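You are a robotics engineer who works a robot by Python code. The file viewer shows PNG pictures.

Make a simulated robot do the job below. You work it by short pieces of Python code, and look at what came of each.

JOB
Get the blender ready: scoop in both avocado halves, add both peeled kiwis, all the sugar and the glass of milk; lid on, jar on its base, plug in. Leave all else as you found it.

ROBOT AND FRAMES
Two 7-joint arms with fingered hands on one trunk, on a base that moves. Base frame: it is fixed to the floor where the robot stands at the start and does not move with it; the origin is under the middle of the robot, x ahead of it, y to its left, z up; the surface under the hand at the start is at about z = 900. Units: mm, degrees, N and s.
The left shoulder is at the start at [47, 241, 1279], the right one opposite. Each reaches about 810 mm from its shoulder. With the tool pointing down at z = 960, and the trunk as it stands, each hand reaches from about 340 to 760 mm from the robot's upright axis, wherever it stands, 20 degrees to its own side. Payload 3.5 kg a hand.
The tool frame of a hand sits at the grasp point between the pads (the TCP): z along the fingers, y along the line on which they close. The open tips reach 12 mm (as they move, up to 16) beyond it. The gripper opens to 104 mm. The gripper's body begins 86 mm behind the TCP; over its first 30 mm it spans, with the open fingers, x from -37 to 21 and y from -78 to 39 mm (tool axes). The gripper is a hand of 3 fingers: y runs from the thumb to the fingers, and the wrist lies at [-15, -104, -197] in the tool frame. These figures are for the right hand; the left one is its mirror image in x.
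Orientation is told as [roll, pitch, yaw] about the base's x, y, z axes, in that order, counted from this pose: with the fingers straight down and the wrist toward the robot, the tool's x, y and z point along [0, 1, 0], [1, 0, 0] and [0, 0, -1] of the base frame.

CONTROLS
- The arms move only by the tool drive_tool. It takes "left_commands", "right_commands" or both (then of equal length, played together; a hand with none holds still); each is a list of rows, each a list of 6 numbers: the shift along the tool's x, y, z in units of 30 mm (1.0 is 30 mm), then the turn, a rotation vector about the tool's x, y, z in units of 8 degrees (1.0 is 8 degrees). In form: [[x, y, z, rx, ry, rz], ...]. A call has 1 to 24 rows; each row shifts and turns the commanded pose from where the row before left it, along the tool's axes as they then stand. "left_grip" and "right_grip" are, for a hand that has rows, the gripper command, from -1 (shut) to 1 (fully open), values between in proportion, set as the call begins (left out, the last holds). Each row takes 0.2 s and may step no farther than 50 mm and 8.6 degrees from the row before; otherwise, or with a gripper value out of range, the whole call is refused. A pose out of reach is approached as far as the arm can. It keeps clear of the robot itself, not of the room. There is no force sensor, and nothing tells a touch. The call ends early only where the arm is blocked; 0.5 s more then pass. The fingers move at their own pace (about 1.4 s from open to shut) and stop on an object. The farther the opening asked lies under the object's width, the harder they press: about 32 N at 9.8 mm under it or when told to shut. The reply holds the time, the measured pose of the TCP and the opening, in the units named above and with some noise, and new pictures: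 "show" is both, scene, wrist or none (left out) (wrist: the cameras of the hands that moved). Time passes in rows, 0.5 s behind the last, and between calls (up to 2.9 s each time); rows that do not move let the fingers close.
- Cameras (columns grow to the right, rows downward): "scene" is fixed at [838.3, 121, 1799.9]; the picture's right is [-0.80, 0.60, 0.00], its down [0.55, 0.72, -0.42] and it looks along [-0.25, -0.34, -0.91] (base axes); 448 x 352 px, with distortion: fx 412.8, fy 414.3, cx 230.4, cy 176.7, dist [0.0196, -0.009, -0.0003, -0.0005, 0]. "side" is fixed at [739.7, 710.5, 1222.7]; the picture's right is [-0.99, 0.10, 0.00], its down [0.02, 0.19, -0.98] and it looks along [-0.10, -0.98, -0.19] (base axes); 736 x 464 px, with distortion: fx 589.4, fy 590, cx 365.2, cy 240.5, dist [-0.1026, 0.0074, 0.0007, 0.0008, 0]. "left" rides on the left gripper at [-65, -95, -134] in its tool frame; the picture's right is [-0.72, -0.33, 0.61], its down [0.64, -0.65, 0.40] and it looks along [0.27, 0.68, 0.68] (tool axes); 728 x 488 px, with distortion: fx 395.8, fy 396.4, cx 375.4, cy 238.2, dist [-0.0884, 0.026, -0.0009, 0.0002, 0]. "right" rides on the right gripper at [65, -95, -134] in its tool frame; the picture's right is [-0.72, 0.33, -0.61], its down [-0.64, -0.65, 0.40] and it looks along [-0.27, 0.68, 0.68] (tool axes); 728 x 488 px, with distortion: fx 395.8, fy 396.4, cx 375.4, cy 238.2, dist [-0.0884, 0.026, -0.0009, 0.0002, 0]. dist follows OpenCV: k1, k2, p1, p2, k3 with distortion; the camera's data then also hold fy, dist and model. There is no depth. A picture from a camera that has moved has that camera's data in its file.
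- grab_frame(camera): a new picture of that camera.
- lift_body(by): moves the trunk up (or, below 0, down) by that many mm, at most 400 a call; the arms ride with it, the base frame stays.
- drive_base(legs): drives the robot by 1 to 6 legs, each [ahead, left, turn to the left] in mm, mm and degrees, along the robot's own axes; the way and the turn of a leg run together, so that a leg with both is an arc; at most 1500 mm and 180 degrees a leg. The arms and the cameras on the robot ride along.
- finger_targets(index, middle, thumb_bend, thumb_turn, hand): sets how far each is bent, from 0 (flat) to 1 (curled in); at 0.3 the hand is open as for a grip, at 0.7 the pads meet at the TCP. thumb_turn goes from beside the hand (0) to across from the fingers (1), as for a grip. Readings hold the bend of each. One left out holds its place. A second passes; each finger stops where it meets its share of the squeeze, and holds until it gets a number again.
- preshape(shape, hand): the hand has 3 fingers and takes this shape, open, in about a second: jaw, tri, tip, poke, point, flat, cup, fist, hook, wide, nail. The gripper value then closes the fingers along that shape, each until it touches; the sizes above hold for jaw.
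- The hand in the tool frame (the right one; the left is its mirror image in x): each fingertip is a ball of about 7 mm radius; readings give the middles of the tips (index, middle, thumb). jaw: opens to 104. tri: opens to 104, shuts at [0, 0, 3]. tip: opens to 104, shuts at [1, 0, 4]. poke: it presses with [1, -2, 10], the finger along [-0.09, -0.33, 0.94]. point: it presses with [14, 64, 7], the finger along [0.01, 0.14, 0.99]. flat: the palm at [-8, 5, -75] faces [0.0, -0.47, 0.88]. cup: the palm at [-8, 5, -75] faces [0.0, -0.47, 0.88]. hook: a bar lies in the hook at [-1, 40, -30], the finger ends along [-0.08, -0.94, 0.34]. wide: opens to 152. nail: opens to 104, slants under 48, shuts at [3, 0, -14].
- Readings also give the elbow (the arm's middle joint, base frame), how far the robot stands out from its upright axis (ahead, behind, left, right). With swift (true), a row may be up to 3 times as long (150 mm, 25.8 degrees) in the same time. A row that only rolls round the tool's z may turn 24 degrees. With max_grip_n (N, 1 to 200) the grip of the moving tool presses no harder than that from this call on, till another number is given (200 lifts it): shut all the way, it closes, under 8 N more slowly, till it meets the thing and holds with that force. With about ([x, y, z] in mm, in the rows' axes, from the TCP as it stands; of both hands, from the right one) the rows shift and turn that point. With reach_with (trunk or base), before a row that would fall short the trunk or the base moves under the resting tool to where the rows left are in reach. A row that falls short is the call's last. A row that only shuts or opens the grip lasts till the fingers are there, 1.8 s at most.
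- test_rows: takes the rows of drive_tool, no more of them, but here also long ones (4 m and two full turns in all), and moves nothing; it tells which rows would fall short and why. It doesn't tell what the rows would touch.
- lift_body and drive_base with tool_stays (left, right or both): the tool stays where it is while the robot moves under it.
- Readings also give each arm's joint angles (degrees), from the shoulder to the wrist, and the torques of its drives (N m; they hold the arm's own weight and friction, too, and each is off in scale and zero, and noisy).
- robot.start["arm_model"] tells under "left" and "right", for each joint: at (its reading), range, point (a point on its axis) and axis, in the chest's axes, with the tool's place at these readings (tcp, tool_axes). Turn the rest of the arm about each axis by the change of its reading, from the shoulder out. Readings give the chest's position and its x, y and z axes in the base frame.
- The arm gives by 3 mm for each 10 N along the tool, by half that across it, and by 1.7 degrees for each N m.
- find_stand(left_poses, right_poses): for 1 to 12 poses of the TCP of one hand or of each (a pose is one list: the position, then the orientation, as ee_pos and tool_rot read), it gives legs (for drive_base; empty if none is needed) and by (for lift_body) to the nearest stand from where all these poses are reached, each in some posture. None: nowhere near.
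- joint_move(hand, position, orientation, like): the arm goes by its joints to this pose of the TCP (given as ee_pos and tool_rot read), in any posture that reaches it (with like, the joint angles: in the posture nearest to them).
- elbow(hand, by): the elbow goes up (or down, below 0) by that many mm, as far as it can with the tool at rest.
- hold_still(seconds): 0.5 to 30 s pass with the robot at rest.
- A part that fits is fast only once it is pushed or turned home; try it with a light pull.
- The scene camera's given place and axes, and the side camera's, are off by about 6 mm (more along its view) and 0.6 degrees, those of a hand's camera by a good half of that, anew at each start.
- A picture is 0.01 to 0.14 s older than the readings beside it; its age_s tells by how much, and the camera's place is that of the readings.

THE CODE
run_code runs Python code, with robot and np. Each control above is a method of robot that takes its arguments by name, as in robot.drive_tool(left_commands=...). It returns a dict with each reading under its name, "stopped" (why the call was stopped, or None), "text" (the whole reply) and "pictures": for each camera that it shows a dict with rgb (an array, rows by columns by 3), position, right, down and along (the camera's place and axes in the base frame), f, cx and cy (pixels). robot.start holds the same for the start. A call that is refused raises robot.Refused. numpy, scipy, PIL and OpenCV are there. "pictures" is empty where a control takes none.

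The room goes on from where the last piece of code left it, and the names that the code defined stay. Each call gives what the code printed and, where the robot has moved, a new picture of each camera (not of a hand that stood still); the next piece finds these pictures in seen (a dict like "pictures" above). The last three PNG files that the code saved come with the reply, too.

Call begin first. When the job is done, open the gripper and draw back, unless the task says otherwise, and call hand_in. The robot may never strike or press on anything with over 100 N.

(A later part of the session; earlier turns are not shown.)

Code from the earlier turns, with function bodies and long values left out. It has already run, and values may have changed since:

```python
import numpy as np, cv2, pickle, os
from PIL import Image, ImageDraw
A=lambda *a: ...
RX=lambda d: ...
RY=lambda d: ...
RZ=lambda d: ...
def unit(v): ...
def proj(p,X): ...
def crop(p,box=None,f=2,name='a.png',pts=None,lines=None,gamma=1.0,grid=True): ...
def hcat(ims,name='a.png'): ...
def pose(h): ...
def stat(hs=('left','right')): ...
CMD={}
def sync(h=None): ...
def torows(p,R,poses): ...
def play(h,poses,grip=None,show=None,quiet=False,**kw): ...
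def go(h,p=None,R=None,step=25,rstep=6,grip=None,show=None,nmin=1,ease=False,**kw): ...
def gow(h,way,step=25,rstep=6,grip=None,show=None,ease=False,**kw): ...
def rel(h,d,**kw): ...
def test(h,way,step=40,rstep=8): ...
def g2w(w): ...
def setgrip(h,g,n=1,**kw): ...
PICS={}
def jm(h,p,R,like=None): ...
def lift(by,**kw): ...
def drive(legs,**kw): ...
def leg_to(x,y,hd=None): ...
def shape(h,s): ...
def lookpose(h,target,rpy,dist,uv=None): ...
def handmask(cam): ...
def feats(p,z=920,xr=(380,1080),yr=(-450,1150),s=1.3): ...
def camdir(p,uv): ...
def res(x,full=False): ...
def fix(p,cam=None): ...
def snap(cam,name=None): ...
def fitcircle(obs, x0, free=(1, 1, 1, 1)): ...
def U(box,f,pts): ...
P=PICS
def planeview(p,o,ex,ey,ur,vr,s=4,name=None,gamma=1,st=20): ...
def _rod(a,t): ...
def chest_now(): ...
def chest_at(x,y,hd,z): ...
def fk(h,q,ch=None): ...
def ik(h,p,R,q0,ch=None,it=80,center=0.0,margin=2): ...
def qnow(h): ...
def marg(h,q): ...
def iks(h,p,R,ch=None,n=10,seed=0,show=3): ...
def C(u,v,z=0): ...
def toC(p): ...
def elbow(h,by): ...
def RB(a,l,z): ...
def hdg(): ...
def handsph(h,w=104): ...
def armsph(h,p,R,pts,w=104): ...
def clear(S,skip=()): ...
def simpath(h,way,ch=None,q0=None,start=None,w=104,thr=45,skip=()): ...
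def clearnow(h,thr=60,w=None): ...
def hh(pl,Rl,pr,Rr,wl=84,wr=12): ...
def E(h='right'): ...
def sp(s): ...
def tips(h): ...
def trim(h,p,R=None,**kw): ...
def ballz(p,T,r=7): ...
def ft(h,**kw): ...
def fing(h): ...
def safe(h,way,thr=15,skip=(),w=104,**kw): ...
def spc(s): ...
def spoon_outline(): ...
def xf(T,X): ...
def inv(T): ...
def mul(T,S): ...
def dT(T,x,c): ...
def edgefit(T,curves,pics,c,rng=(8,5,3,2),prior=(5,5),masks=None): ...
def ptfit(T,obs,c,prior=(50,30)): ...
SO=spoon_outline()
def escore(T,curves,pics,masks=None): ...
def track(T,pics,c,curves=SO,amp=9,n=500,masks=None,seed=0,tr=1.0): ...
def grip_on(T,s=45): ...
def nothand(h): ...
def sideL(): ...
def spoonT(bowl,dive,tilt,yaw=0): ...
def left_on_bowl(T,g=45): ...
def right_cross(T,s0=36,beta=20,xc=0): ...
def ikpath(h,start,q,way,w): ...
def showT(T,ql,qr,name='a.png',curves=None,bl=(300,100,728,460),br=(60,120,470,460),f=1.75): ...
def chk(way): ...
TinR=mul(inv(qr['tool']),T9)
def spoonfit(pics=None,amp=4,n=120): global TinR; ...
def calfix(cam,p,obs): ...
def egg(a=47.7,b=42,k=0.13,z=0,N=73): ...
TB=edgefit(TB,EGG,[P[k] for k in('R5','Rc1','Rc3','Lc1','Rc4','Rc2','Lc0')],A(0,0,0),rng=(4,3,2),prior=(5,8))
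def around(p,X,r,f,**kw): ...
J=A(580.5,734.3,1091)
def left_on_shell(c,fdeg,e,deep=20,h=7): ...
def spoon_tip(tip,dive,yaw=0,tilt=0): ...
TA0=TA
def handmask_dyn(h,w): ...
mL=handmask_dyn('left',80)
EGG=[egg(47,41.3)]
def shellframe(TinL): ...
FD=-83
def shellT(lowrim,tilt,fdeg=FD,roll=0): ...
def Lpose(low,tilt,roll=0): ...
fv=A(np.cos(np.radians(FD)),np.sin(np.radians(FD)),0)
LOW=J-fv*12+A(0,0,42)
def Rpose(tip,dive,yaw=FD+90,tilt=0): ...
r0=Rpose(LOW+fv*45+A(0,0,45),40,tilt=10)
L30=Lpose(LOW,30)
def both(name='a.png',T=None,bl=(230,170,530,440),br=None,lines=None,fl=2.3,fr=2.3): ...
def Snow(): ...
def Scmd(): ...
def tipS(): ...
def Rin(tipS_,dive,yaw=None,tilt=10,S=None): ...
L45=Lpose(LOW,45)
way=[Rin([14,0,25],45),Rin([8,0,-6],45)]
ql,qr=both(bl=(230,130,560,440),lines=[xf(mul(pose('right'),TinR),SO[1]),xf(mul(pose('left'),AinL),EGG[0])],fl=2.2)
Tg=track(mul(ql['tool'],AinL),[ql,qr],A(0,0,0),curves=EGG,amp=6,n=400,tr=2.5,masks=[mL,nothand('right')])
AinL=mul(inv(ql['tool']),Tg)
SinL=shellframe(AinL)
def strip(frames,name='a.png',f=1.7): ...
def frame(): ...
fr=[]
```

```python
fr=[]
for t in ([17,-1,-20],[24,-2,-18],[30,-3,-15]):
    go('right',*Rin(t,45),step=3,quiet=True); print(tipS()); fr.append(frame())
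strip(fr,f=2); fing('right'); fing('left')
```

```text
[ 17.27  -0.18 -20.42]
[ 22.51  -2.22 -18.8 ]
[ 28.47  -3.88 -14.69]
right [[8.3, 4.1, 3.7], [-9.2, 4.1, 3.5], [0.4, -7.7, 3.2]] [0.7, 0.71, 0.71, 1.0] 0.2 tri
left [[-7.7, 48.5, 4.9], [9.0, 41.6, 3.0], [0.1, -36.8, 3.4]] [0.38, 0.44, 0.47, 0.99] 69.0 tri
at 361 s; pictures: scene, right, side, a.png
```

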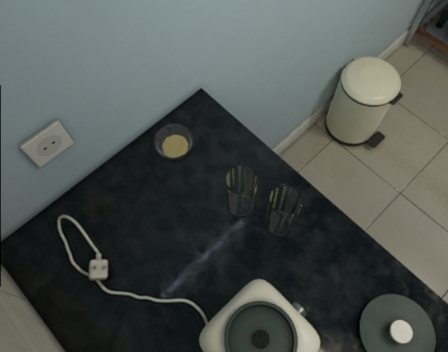

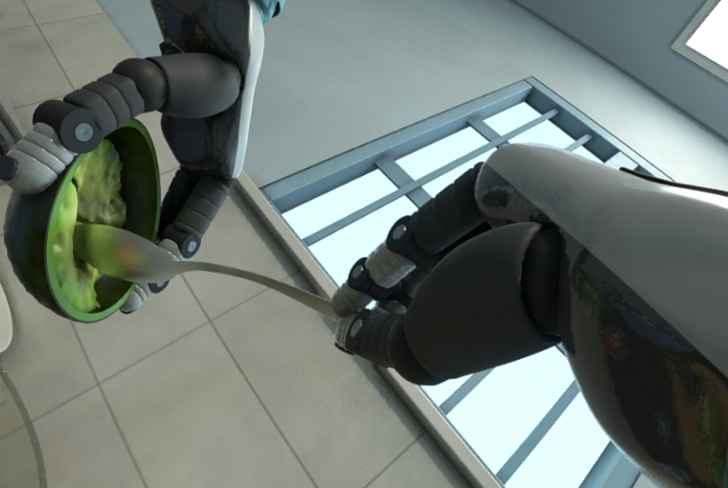

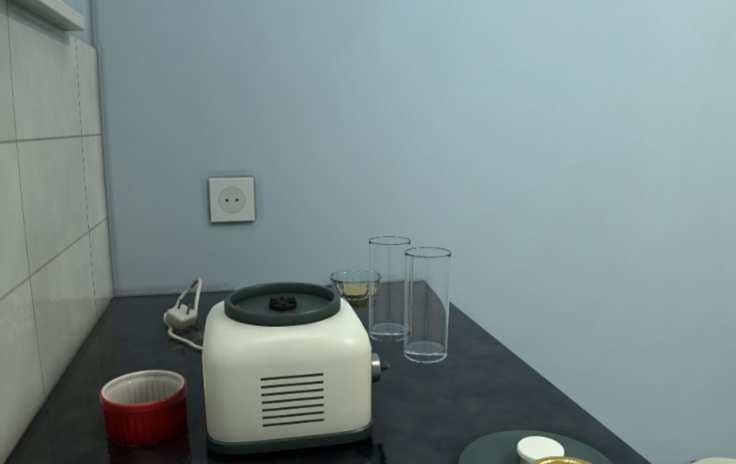

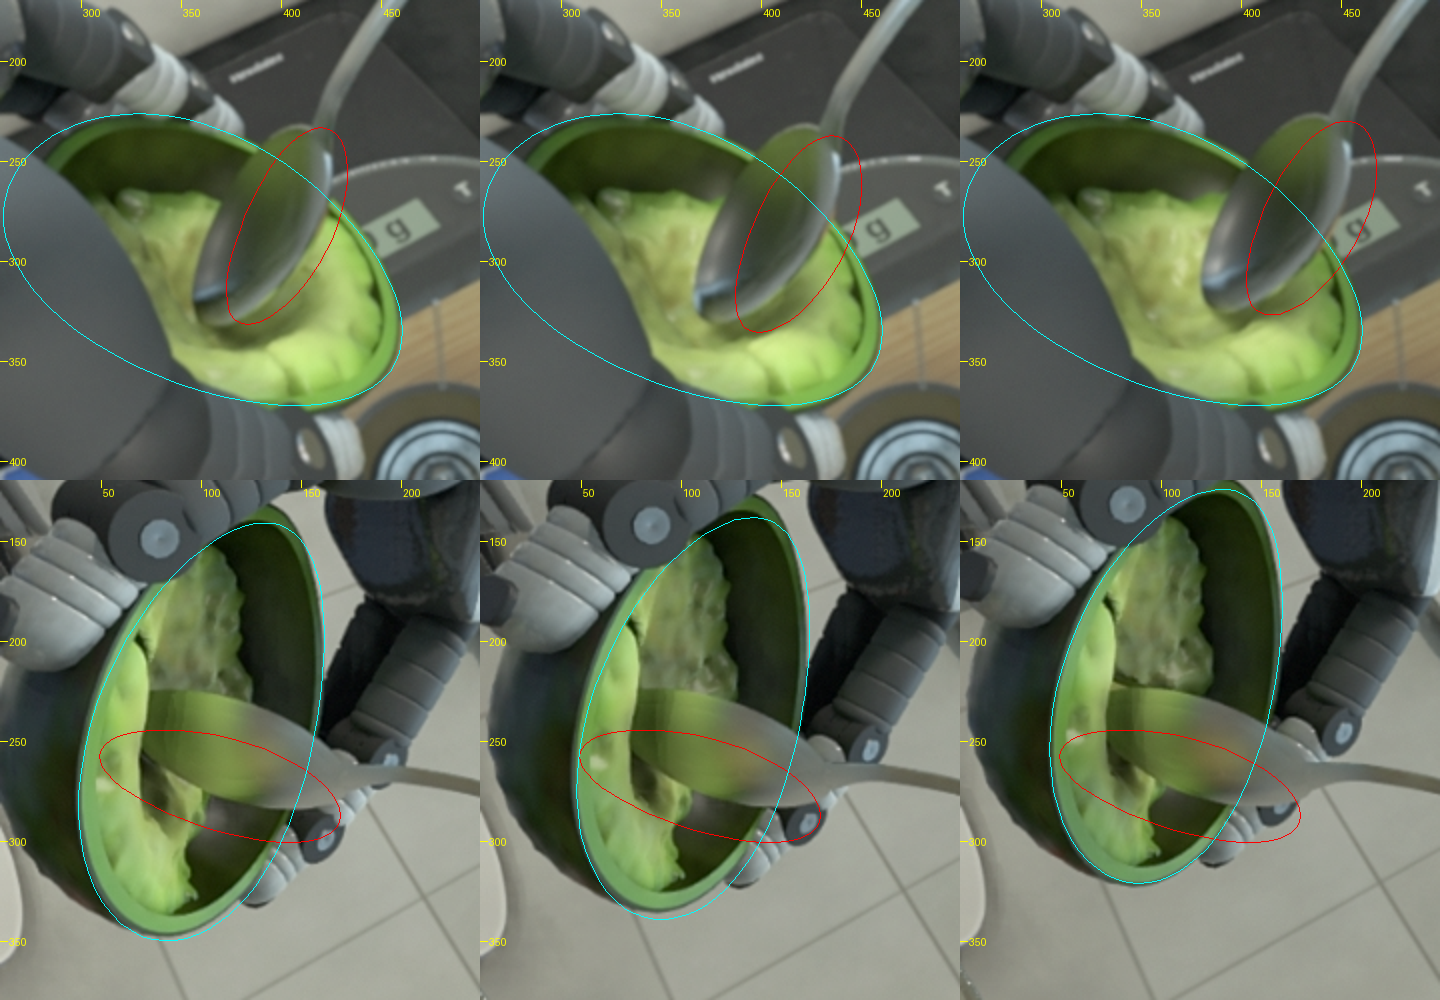

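```python
go('right',*Rin([22,-2,0],45),step=5,quiet=True); go('right',*Rin([30,0,25],40),step=8,quiet=True)
T,ps=spoonfit('both',amp=7,n=400); fing('right')
fr=[]
for tl in (56,66,76):
    L=Lpose(LOW,tl); S=mul(L,SinL); r=Rin([41,0,5],12,S=S)
    if tl==56: safe('right',[Rin([50,0,30],25,S=S)],w=5,step=10,thr=10)
    print(clear(armsph('right',*r,None,5))['jar'],clear(armsph('left',*L,None,70))['jar'],hh(*L,*r,70,5))
    safe('left',[L],w=70,rstep=3,step=8,quiet=True); safe('right',[r],w=5,step=8,thr=10,quiet=True); print(tipS()); fr.append(frame())
strip(fr,f=2); fing('left')
```

```text
tip in tool [114.63 -35.77  62.01] normal [0.2  0.96 0.19] grip at [34.48 -1.26  6.51] score 6.8
right [[9.7, 2.3, 4.6], [-9.2, 4.1, 3.5], [-0.3, -7.1, 3.5]] [0.7, 0.71, 0.71, 1.0] 0.2 tri
right at [ 596.3  597.2 1203.2] [-32.9 -79.2  65.8] w 0.2 err [ 0.54 -0.13  0.12] [0.03 0.03 0.16]
(75, 'hand11') (47, 'hand8') (137, 'hand8', 'hand8')
[40.69 -1.16  5.78]
(75, 'hand11') (51, 'hand8') (133, 'hand7', 'hand8')
[40.3  -1.21  3.37]
(76, 'hand11') (55, 'hand8') (110, 'hand12', 'hand5')
[41.63 -0.58  4.01]
left [[-7.7, 48.5, 4.9], [9.0, 41.6, 3.0], [0.1, -36.8, 3.4]] [0.38, 0.44, 0.47, 0.99] 69.0 tri
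at 371 s; pictures: scene, right, left, side, a.png
```

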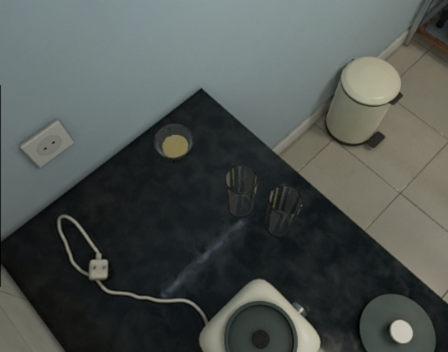

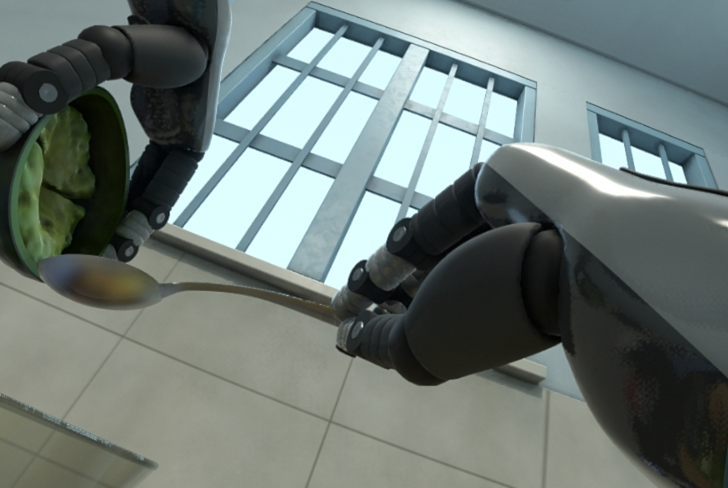

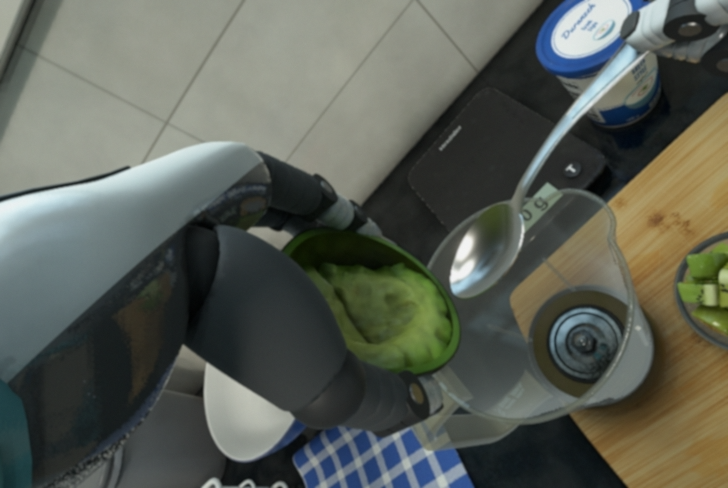

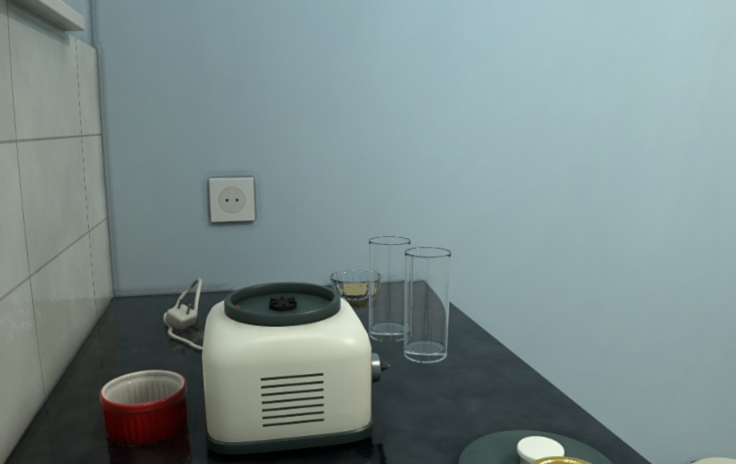

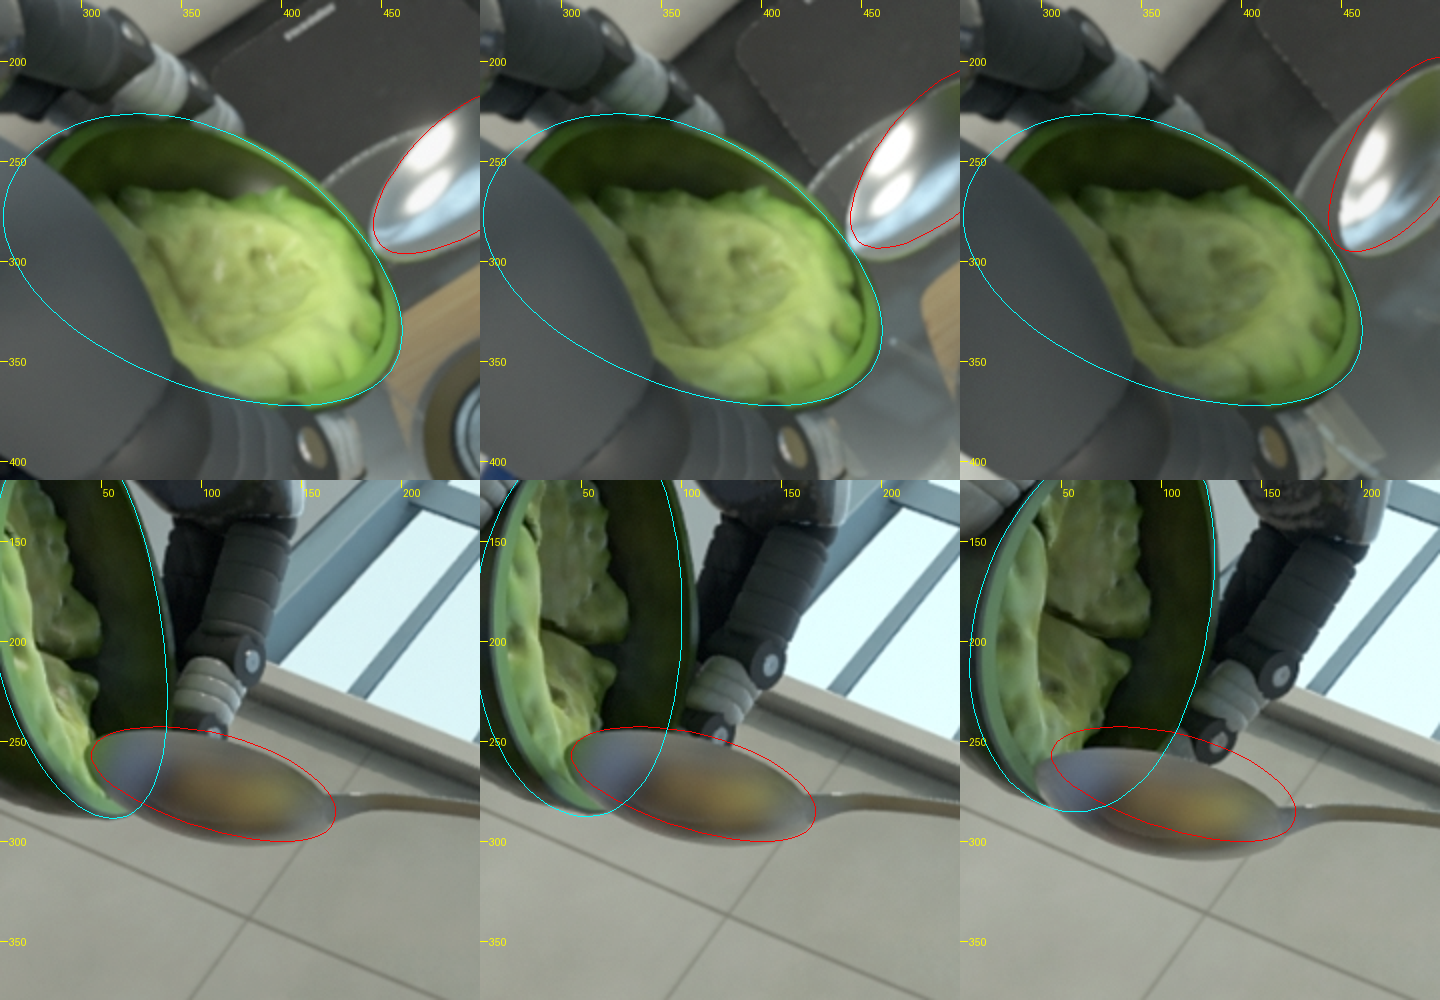

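```python
safe('right',[Rin([45,0,45],20)],w=5,step=10,thr=10,quiet=True)
safe('left',[Lpose(LOW+A(0,0,10),35)],w=70,rstep=4,step=10,quiet=True)
DEP=31.
def inner(az,t,TinS=None):
    # az: azimuth in the egg frame (rad); t: 0 at rim .. 1 at the bottom
    r0=40.; Rr=(r0*r0+DEP*DEP)/(2*DEP); a0=np.arcsin(r0/Rr); a=a0*(1-t); k=np.sin(a)/np.sin(a0); h=Rr*np.cos(a)-(Rr-DEP)
    e=0.13; return np.stack([43.3*np.cos(az)*k,37.6*np.sin(az)*(1-e*np.cos(az))*k,-h],-1)
def unwrap(p,TAw,Sw,name=None,s=5):
    # top view of the inner surface, in the S frame (up = -x, left = -y... drawn with labels)
    g=np.arange(-48,48,1/s); Yy,Xx=np.meshgrid(g,g); Ps=np.c_[Xx.ravel(),Yy.ravel(),np.zeros(Xx.size)]
    Pe=xf(mul(inv(TAw),Sw),Ps); c=np.clip(Pe[:,0]/43.3,-1,1); k=np.sqrt((Pe[:,0]/43.3)**2+(Pe[:,1]/(37.6*(1-.13*c)))**2)
    r0=40.; Rr=(r0*r0+DEP*DEP)/(2*DEP); h=np.sqrt(np.maximum(Rr**2-(np.minimum(k,1)*r0)**2,0))-(Rr-DEP); Pe[:,2]=-h
    uv=np.nan_to_num(proj(p,xf(TAw,Pe)),nan=-99).reshape(*Xx.shape,2).astype(np.float32)
    rgb=cv2.remap(p['rgb'],uv[...,0],uv[...,1],cv2.INTER_CUBIC); rgb=(255*(rgb/255.)**.7).astype(np.uint8); rgb[(k>1.1).reshape(Xx.shape)]=0
    im=Image.fromarray(rgb); d=ImageDraw.Draw(im)
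    for a in range(-40,41,10):
        d.text(((a+48)*s-6,0),'y%d'%a,fill=(255,255,0)); d.text((0,(a+48)*s-5),'x%d'%a,fill=(255,255,0))
        for b in range(-40,41,10): d.ellipse([(a+48)*s-1,(b+48)*s-1,(a+48)*s+1,(b+48)*s+1],fill=(255,0,0))
    return im
ims=[]
for pl_,pp in((P['L24'],P['L24']),(P['L24'],P['R33']),(P['A_l0'],P['A_r0'])):
    ims.append(unwrap(pp,mul(pl_['tool'],AinL),mul(pl_['tool'],SinL)))
hcat(ims,'a.png')
AinS=mul(inv(SinL),AinL); print(AinS[1][:,0])
S_orig=mul(TA0,inv(AinS)); hcat([unwrap(P[k],TA0,S_orig) for k in('R3','L1','SC0')],'b.png')
```

```text
[-0.97 -0.24 -0.  ]
at 375 s; pictures: scene, right, left, side, a.png, b.png
```

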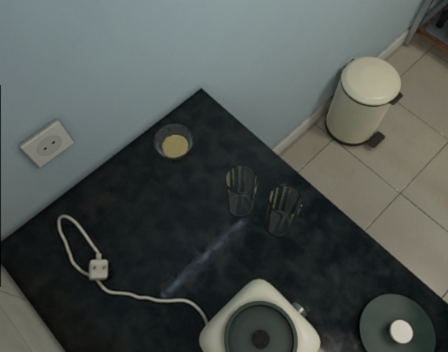

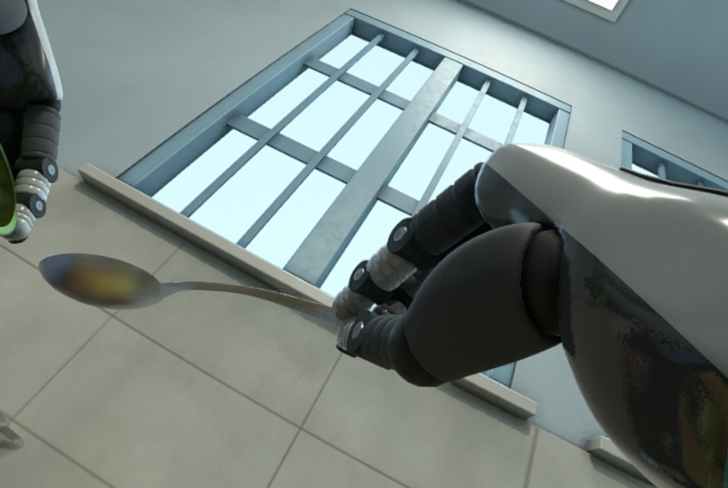

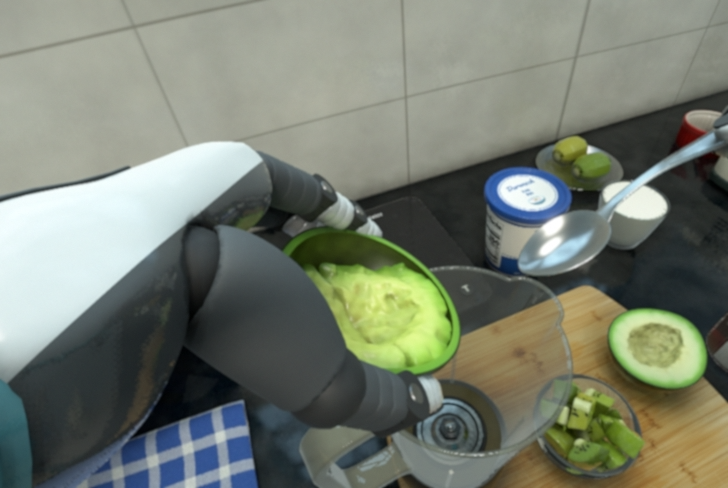

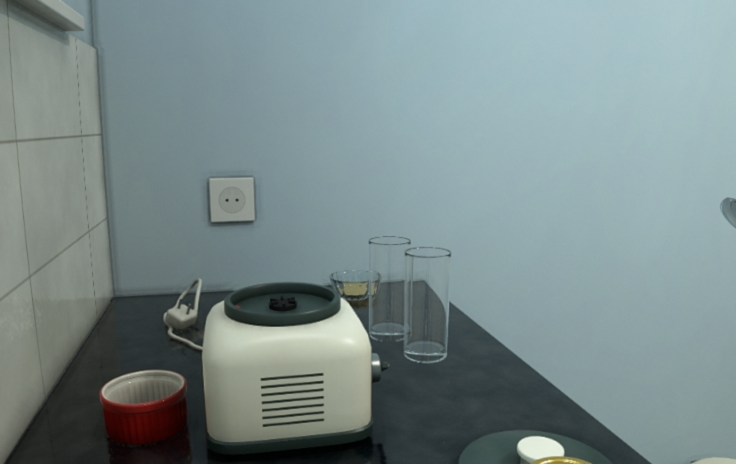

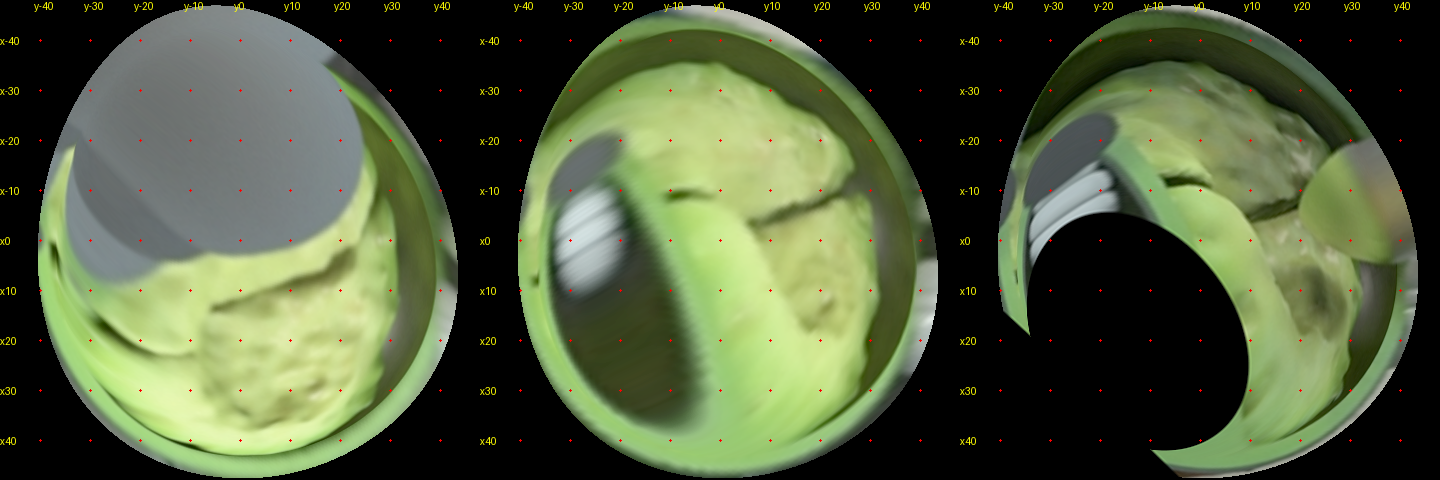

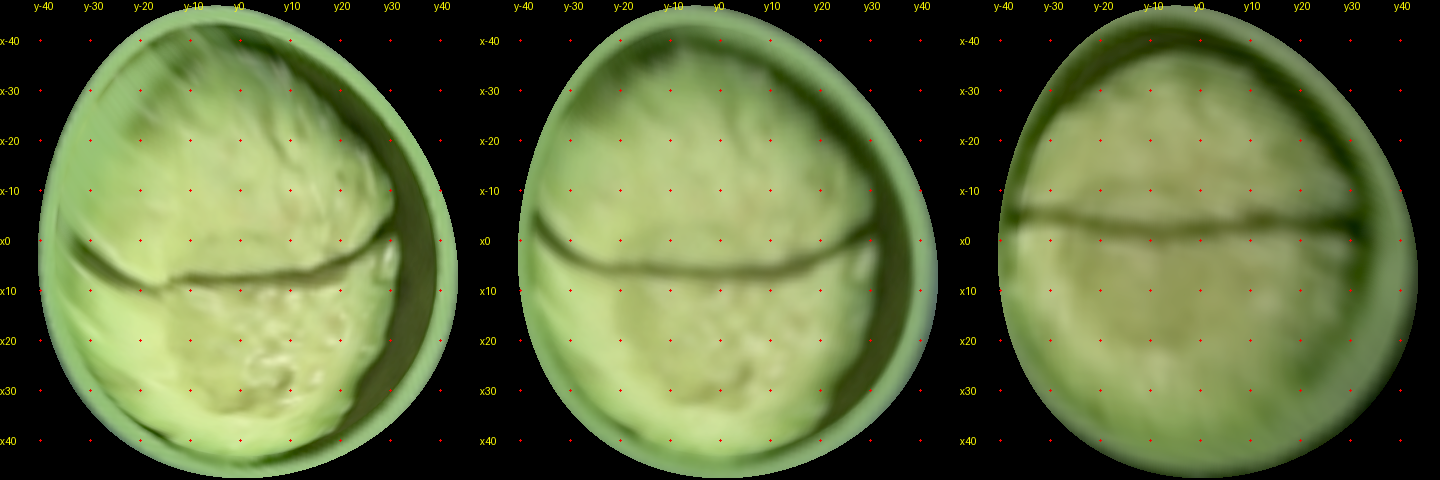

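```python
import inspect
print(stat() if callable(stat) else stat)
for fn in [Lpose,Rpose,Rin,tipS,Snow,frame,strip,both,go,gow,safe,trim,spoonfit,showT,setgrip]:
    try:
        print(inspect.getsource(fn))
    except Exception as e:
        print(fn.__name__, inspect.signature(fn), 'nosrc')
```

```text
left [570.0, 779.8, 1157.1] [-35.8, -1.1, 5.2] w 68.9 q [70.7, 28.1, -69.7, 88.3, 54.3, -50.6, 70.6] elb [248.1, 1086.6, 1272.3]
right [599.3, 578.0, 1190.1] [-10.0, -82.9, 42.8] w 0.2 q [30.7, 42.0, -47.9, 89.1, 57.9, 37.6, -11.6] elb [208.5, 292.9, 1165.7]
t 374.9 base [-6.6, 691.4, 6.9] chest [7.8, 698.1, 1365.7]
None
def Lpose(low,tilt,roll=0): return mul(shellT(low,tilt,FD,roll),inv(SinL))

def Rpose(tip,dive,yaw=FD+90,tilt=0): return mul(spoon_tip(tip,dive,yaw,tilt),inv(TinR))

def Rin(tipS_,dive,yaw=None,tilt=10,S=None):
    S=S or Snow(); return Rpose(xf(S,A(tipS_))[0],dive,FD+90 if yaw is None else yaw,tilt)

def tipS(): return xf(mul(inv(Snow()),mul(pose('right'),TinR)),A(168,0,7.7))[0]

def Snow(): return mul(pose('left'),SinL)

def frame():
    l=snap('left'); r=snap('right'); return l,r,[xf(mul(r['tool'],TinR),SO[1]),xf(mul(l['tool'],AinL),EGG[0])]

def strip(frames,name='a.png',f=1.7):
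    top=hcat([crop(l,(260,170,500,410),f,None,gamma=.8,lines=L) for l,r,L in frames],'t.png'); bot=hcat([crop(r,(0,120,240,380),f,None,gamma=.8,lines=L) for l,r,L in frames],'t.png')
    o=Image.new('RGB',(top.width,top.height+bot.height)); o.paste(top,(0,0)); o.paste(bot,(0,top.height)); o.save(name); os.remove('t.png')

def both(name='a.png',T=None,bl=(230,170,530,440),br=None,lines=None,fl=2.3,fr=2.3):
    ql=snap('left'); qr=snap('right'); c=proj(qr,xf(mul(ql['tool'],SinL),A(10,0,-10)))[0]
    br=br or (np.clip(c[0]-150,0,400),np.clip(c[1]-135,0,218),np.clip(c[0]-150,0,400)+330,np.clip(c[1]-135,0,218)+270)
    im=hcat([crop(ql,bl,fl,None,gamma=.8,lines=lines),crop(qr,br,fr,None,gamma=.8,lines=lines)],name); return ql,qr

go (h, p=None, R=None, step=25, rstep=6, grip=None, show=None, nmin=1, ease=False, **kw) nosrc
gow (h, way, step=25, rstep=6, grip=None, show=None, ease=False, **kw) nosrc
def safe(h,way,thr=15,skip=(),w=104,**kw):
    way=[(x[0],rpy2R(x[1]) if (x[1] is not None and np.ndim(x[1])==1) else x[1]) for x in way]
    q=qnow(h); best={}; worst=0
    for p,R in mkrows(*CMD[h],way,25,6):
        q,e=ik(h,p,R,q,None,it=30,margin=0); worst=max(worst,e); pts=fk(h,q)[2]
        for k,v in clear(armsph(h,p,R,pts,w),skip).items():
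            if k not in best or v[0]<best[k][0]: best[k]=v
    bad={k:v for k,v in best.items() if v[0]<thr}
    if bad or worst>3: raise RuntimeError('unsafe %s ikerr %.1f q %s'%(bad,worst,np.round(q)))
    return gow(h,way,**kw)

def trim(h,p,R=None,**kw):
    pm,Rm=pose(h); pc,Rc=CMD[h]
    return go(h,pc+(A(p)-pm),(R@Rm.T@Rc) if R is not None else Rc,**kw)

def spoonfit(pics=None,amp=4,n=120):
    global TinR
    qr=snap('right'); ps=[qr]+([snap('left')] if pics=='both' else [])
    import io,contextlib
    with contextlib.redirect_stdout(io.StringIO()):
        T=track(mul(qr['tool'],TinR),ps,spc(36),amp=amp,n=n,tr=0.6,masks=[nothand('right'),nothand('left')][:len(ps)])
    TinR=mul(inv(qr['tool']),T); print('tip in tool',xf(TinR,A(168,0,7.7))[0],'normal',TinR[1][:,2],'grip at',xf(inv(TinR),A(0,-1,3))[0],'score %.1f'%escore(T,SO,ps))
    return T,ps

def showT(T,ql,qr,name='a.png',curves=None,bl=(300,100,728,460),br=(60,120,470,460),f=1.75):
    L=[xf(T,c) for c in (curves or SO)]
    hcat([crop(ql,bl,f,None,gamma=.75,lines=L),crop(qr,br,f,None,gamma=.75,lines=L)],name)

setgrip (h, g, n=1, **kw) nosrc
at 375 s; pictures: none, as the robot has not moved
```

```python
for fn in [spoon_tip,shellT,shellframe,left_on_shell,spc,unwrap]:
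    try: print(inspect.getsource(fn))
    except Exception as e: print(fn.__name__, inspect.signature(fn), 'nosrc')
ql=snap('left'); qr=snap('right')
Image.fromarray(ql['rgb']).resize((1456,976),Image.LANCZOS).save('l.png'); Image.fromarray(qr['rgb']).resize((1456,976),Image.LANCZOS).save('r.png')
print(SinL, TinR, tipS())
```

```text
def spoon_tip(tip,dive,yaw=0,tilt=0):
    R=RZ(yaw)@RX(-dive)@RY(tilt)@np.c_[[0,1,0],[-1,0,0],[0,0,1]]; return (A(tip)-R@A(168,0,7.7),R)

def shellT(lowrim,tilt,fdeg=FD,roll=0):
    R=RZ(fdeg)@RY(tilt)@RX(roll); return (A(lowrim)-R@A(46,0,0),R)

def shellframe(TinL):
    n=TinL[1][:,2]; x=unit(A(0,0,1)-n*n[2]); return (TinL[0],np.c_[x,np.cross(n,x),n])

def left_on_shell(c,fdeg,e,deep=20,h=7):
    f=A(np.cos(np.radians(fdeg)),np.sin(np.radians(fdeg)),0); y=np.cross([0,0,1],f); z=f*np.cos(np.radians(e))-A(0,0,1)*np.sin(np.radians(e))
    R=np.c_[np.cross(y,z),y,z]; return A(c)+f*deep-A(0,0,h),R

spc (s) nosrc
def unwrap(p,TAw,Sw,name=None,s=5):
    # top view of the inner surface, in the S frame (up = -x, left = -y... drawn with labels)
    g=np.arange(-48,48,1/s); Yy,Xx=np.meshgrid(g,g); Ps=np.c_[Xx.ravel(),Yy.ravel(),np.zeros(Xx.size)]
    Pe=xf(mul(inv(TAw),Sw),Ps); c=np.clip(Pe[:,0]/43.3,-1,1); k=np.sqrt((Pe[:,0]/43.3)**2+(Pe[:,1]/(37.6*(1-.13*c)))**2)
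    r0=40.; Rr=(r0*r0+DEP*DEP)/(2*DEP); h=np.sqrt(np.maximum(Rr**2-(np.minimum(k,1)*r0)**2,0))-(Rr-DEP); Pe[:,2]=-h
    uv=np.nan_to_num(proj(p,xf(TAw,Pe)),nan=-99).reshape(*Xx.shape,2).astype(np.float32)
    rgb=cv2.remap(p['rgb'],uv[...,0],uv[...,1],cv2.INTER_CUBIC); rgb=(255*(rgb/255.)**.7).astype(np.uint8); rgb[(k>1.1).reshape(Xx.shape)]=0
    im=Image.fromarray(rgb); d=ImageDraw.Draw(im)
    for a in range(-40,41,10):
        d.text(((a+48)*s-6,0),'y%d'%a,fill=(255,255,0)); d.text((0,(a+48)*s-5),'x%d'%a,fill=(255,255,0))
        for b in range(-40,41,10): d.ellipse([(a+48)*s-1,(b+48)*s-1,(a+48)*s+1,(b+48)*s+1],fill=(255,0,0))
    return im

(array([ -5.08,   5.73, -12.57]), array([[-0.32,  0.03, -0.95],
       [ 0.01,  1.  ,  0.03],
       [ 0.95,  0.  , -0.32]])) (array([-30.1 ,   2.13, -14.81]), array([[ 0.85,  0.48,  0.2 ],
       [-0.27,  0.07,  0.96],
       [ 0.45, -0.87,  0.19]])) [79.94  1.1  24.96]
at 375 s; pictures: l.png, r.png
```

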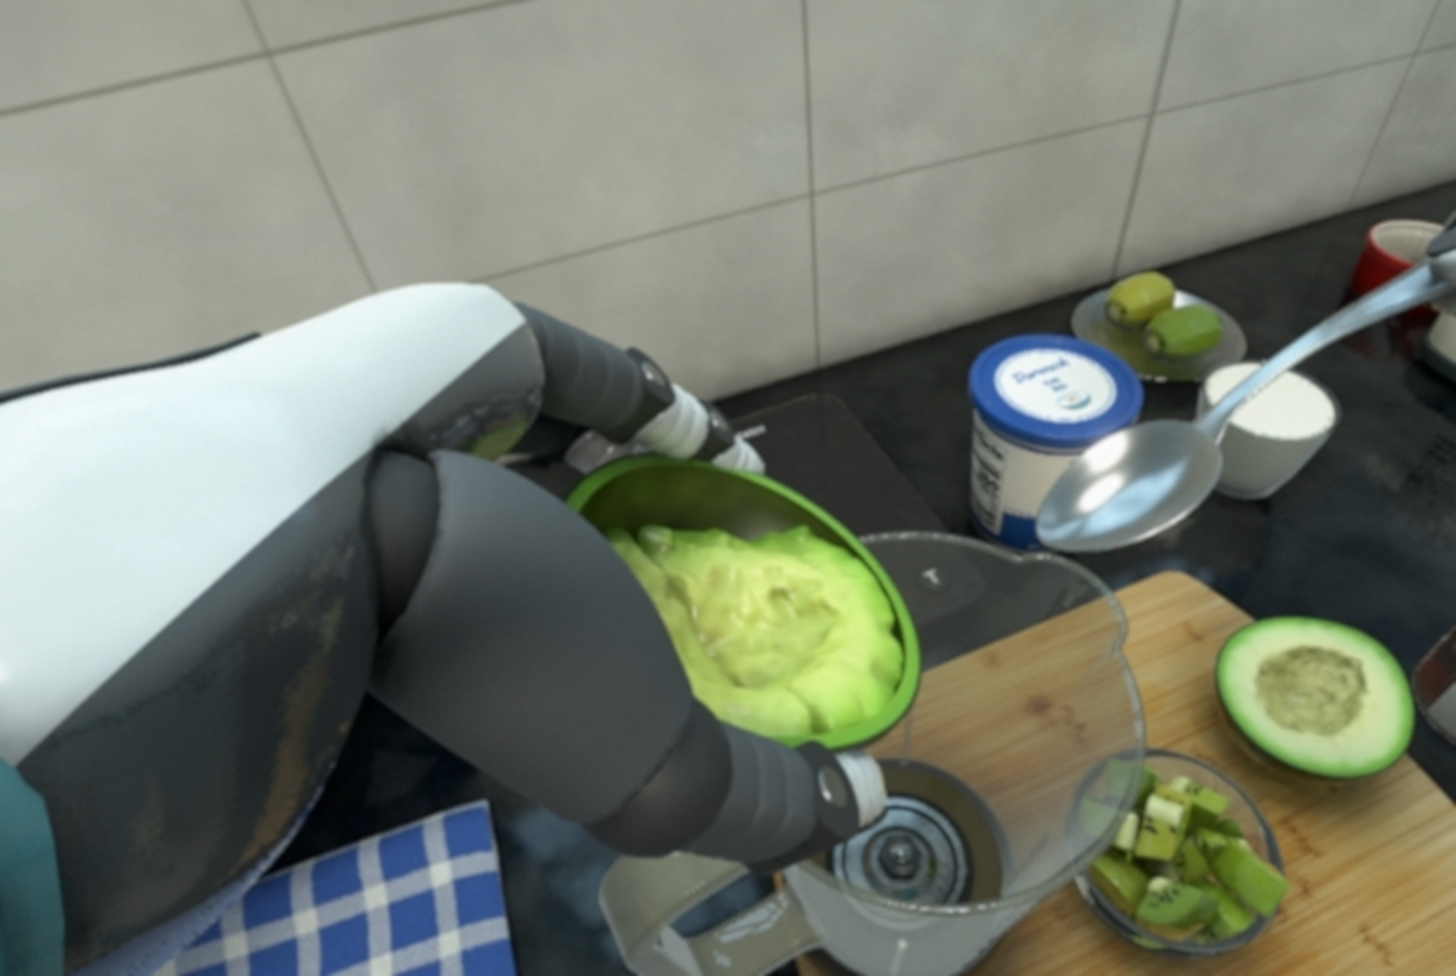

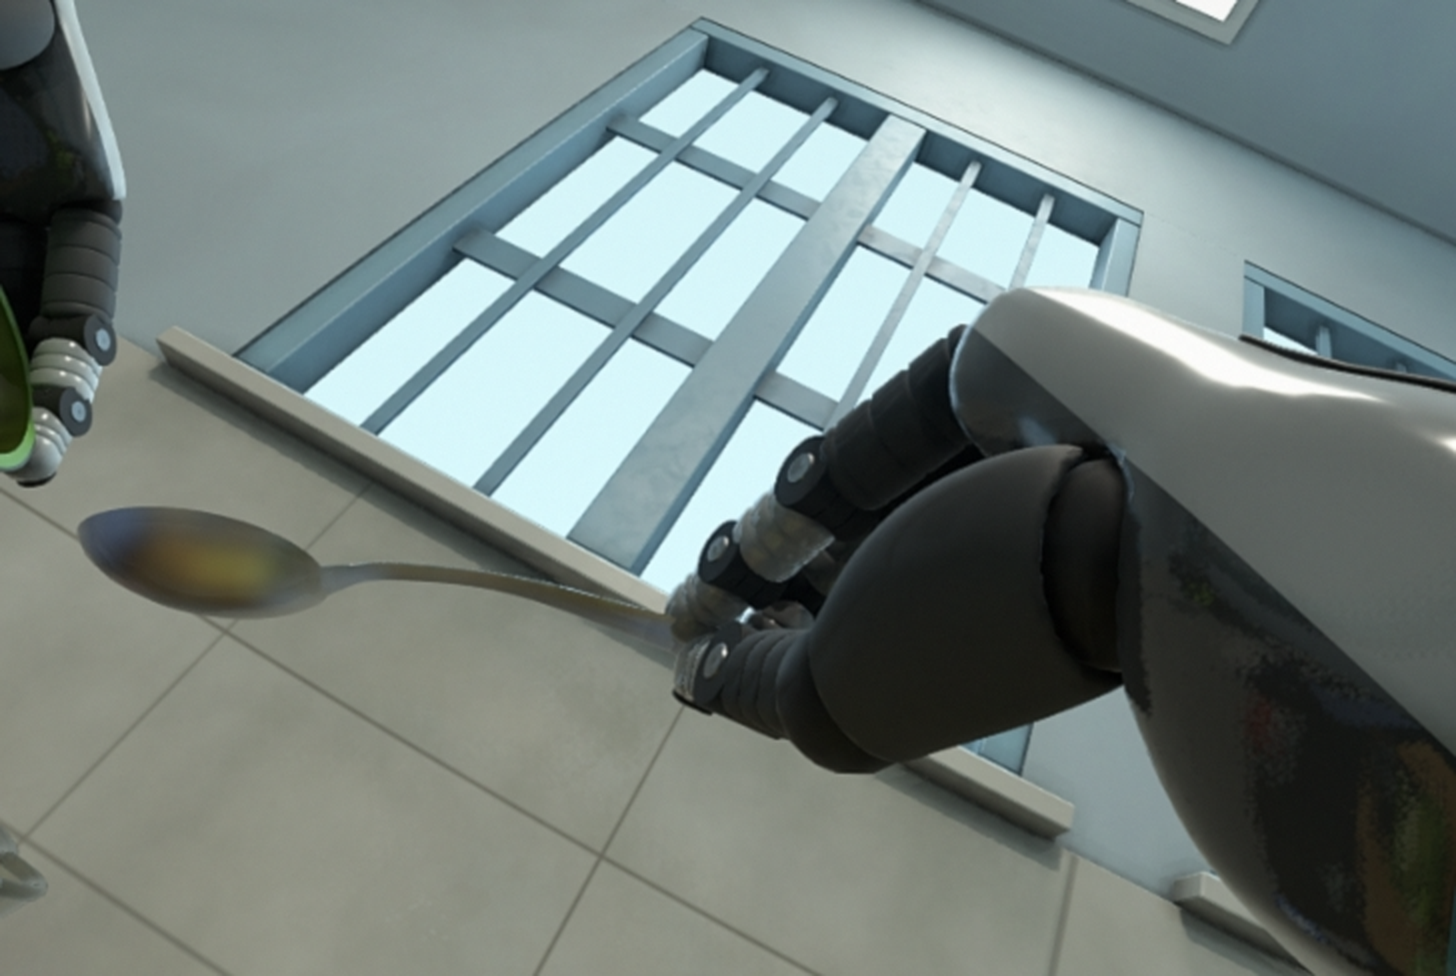

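```python
print(list(P.keys()))
ims=[]
for k,p in P.items():
    try:
        for nm,X in (('A',TA0[0]),('B',TB[0])):
            uv=proj(p,X)[0]; d=np.linalg.norm(X-p['position'])
            if np.isfinite(uv).all() and 30<uv[0]<p['rgb'].shape[1]-30 and 30<uv[1]<p['rgb'].shape[0]-30 and d<520: print(k,nm,np.round(uv),round(d))
    except Exception as e: print(k,e)
```

```text
['L1', 'R1', 'L2', 'L3', 'R2', 'R3', 'R4', 'L4', 'R5', 'R6', 'Rc0', 'Rc1', 'Rc2', 'Rc3', 'Rc4', 'R7', 'Lc0', 'Lc1', 'Lc2', 'Lc4', 'L5', 'L0', 'R0', 'SC0', 'SD0', 'R8', 'L6', 'R9', 'L7', 'R10', 'R11', 'R12', 'SD1', 'SC1', 'R13', 'R14', 'R15', 'SD2', 'R16', 'R17', 'R18', 'R19', 'SD3', 'SC3', 'R20', 'SC4', 'SD4', 'R21', 'L8', 'R22', 'L9', 'L10', 'SC5', 'SD5', 'L11', 'R23', 'L12', 'R24', 'L13', 'R25', 'L14', 'R26', 'L15', 'R27', 'L16', 'R28', 'L17', 'R29', 'L18', 'R30', 'SC6', 'L19', 'R31', 'L20', 'L21', 'L22', 'L23', 'R32', 'L24', 'R33', 'A_l0', 'A_r0']
L1 A [583. 308.] 473
R3 A [255. 198.] 349
R5 B [230. 196.] 304
R6 B [209. 242.] 451
Rc0 B [255. 330.] 456
Rc1 B [218. 328.] 486
Rc2 B [315. 306.] 443
Rc3 B [279. 316.] 446
Rc4 B [272. 315.] 509
L0 A [539. 256.] 337
L20 A [445. 312.] 193
L21 A [352. 324.] 172
at 375 s; pictures: none, as the robot has not moved
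```

```python
def ar(k,X,r=70,f=4):
    p=P[k]; c=proj(p,X)[0]; return crop(p,(int(c[0]-r),int(c[1]-r),int(c[0]+r),int(c[1]+r)),f,None,gamma=.8)
hcat([ar('R3',TA0[0],70,4),ar('R5',TB[0],70,4),ar('L20',TA0[0],112,2.5)],'a.png')
Image.fromarray(P['SC0']['rgb']).resize((1344,1056),Image.LANCZOS).save('b.png')
Image.fromarray(P['R6']['rgb']).resize((1456,976),Image.LANCZOS).save('c.png')
```

```text
at 375 s; pictures: a.png, b.png, c.png
```

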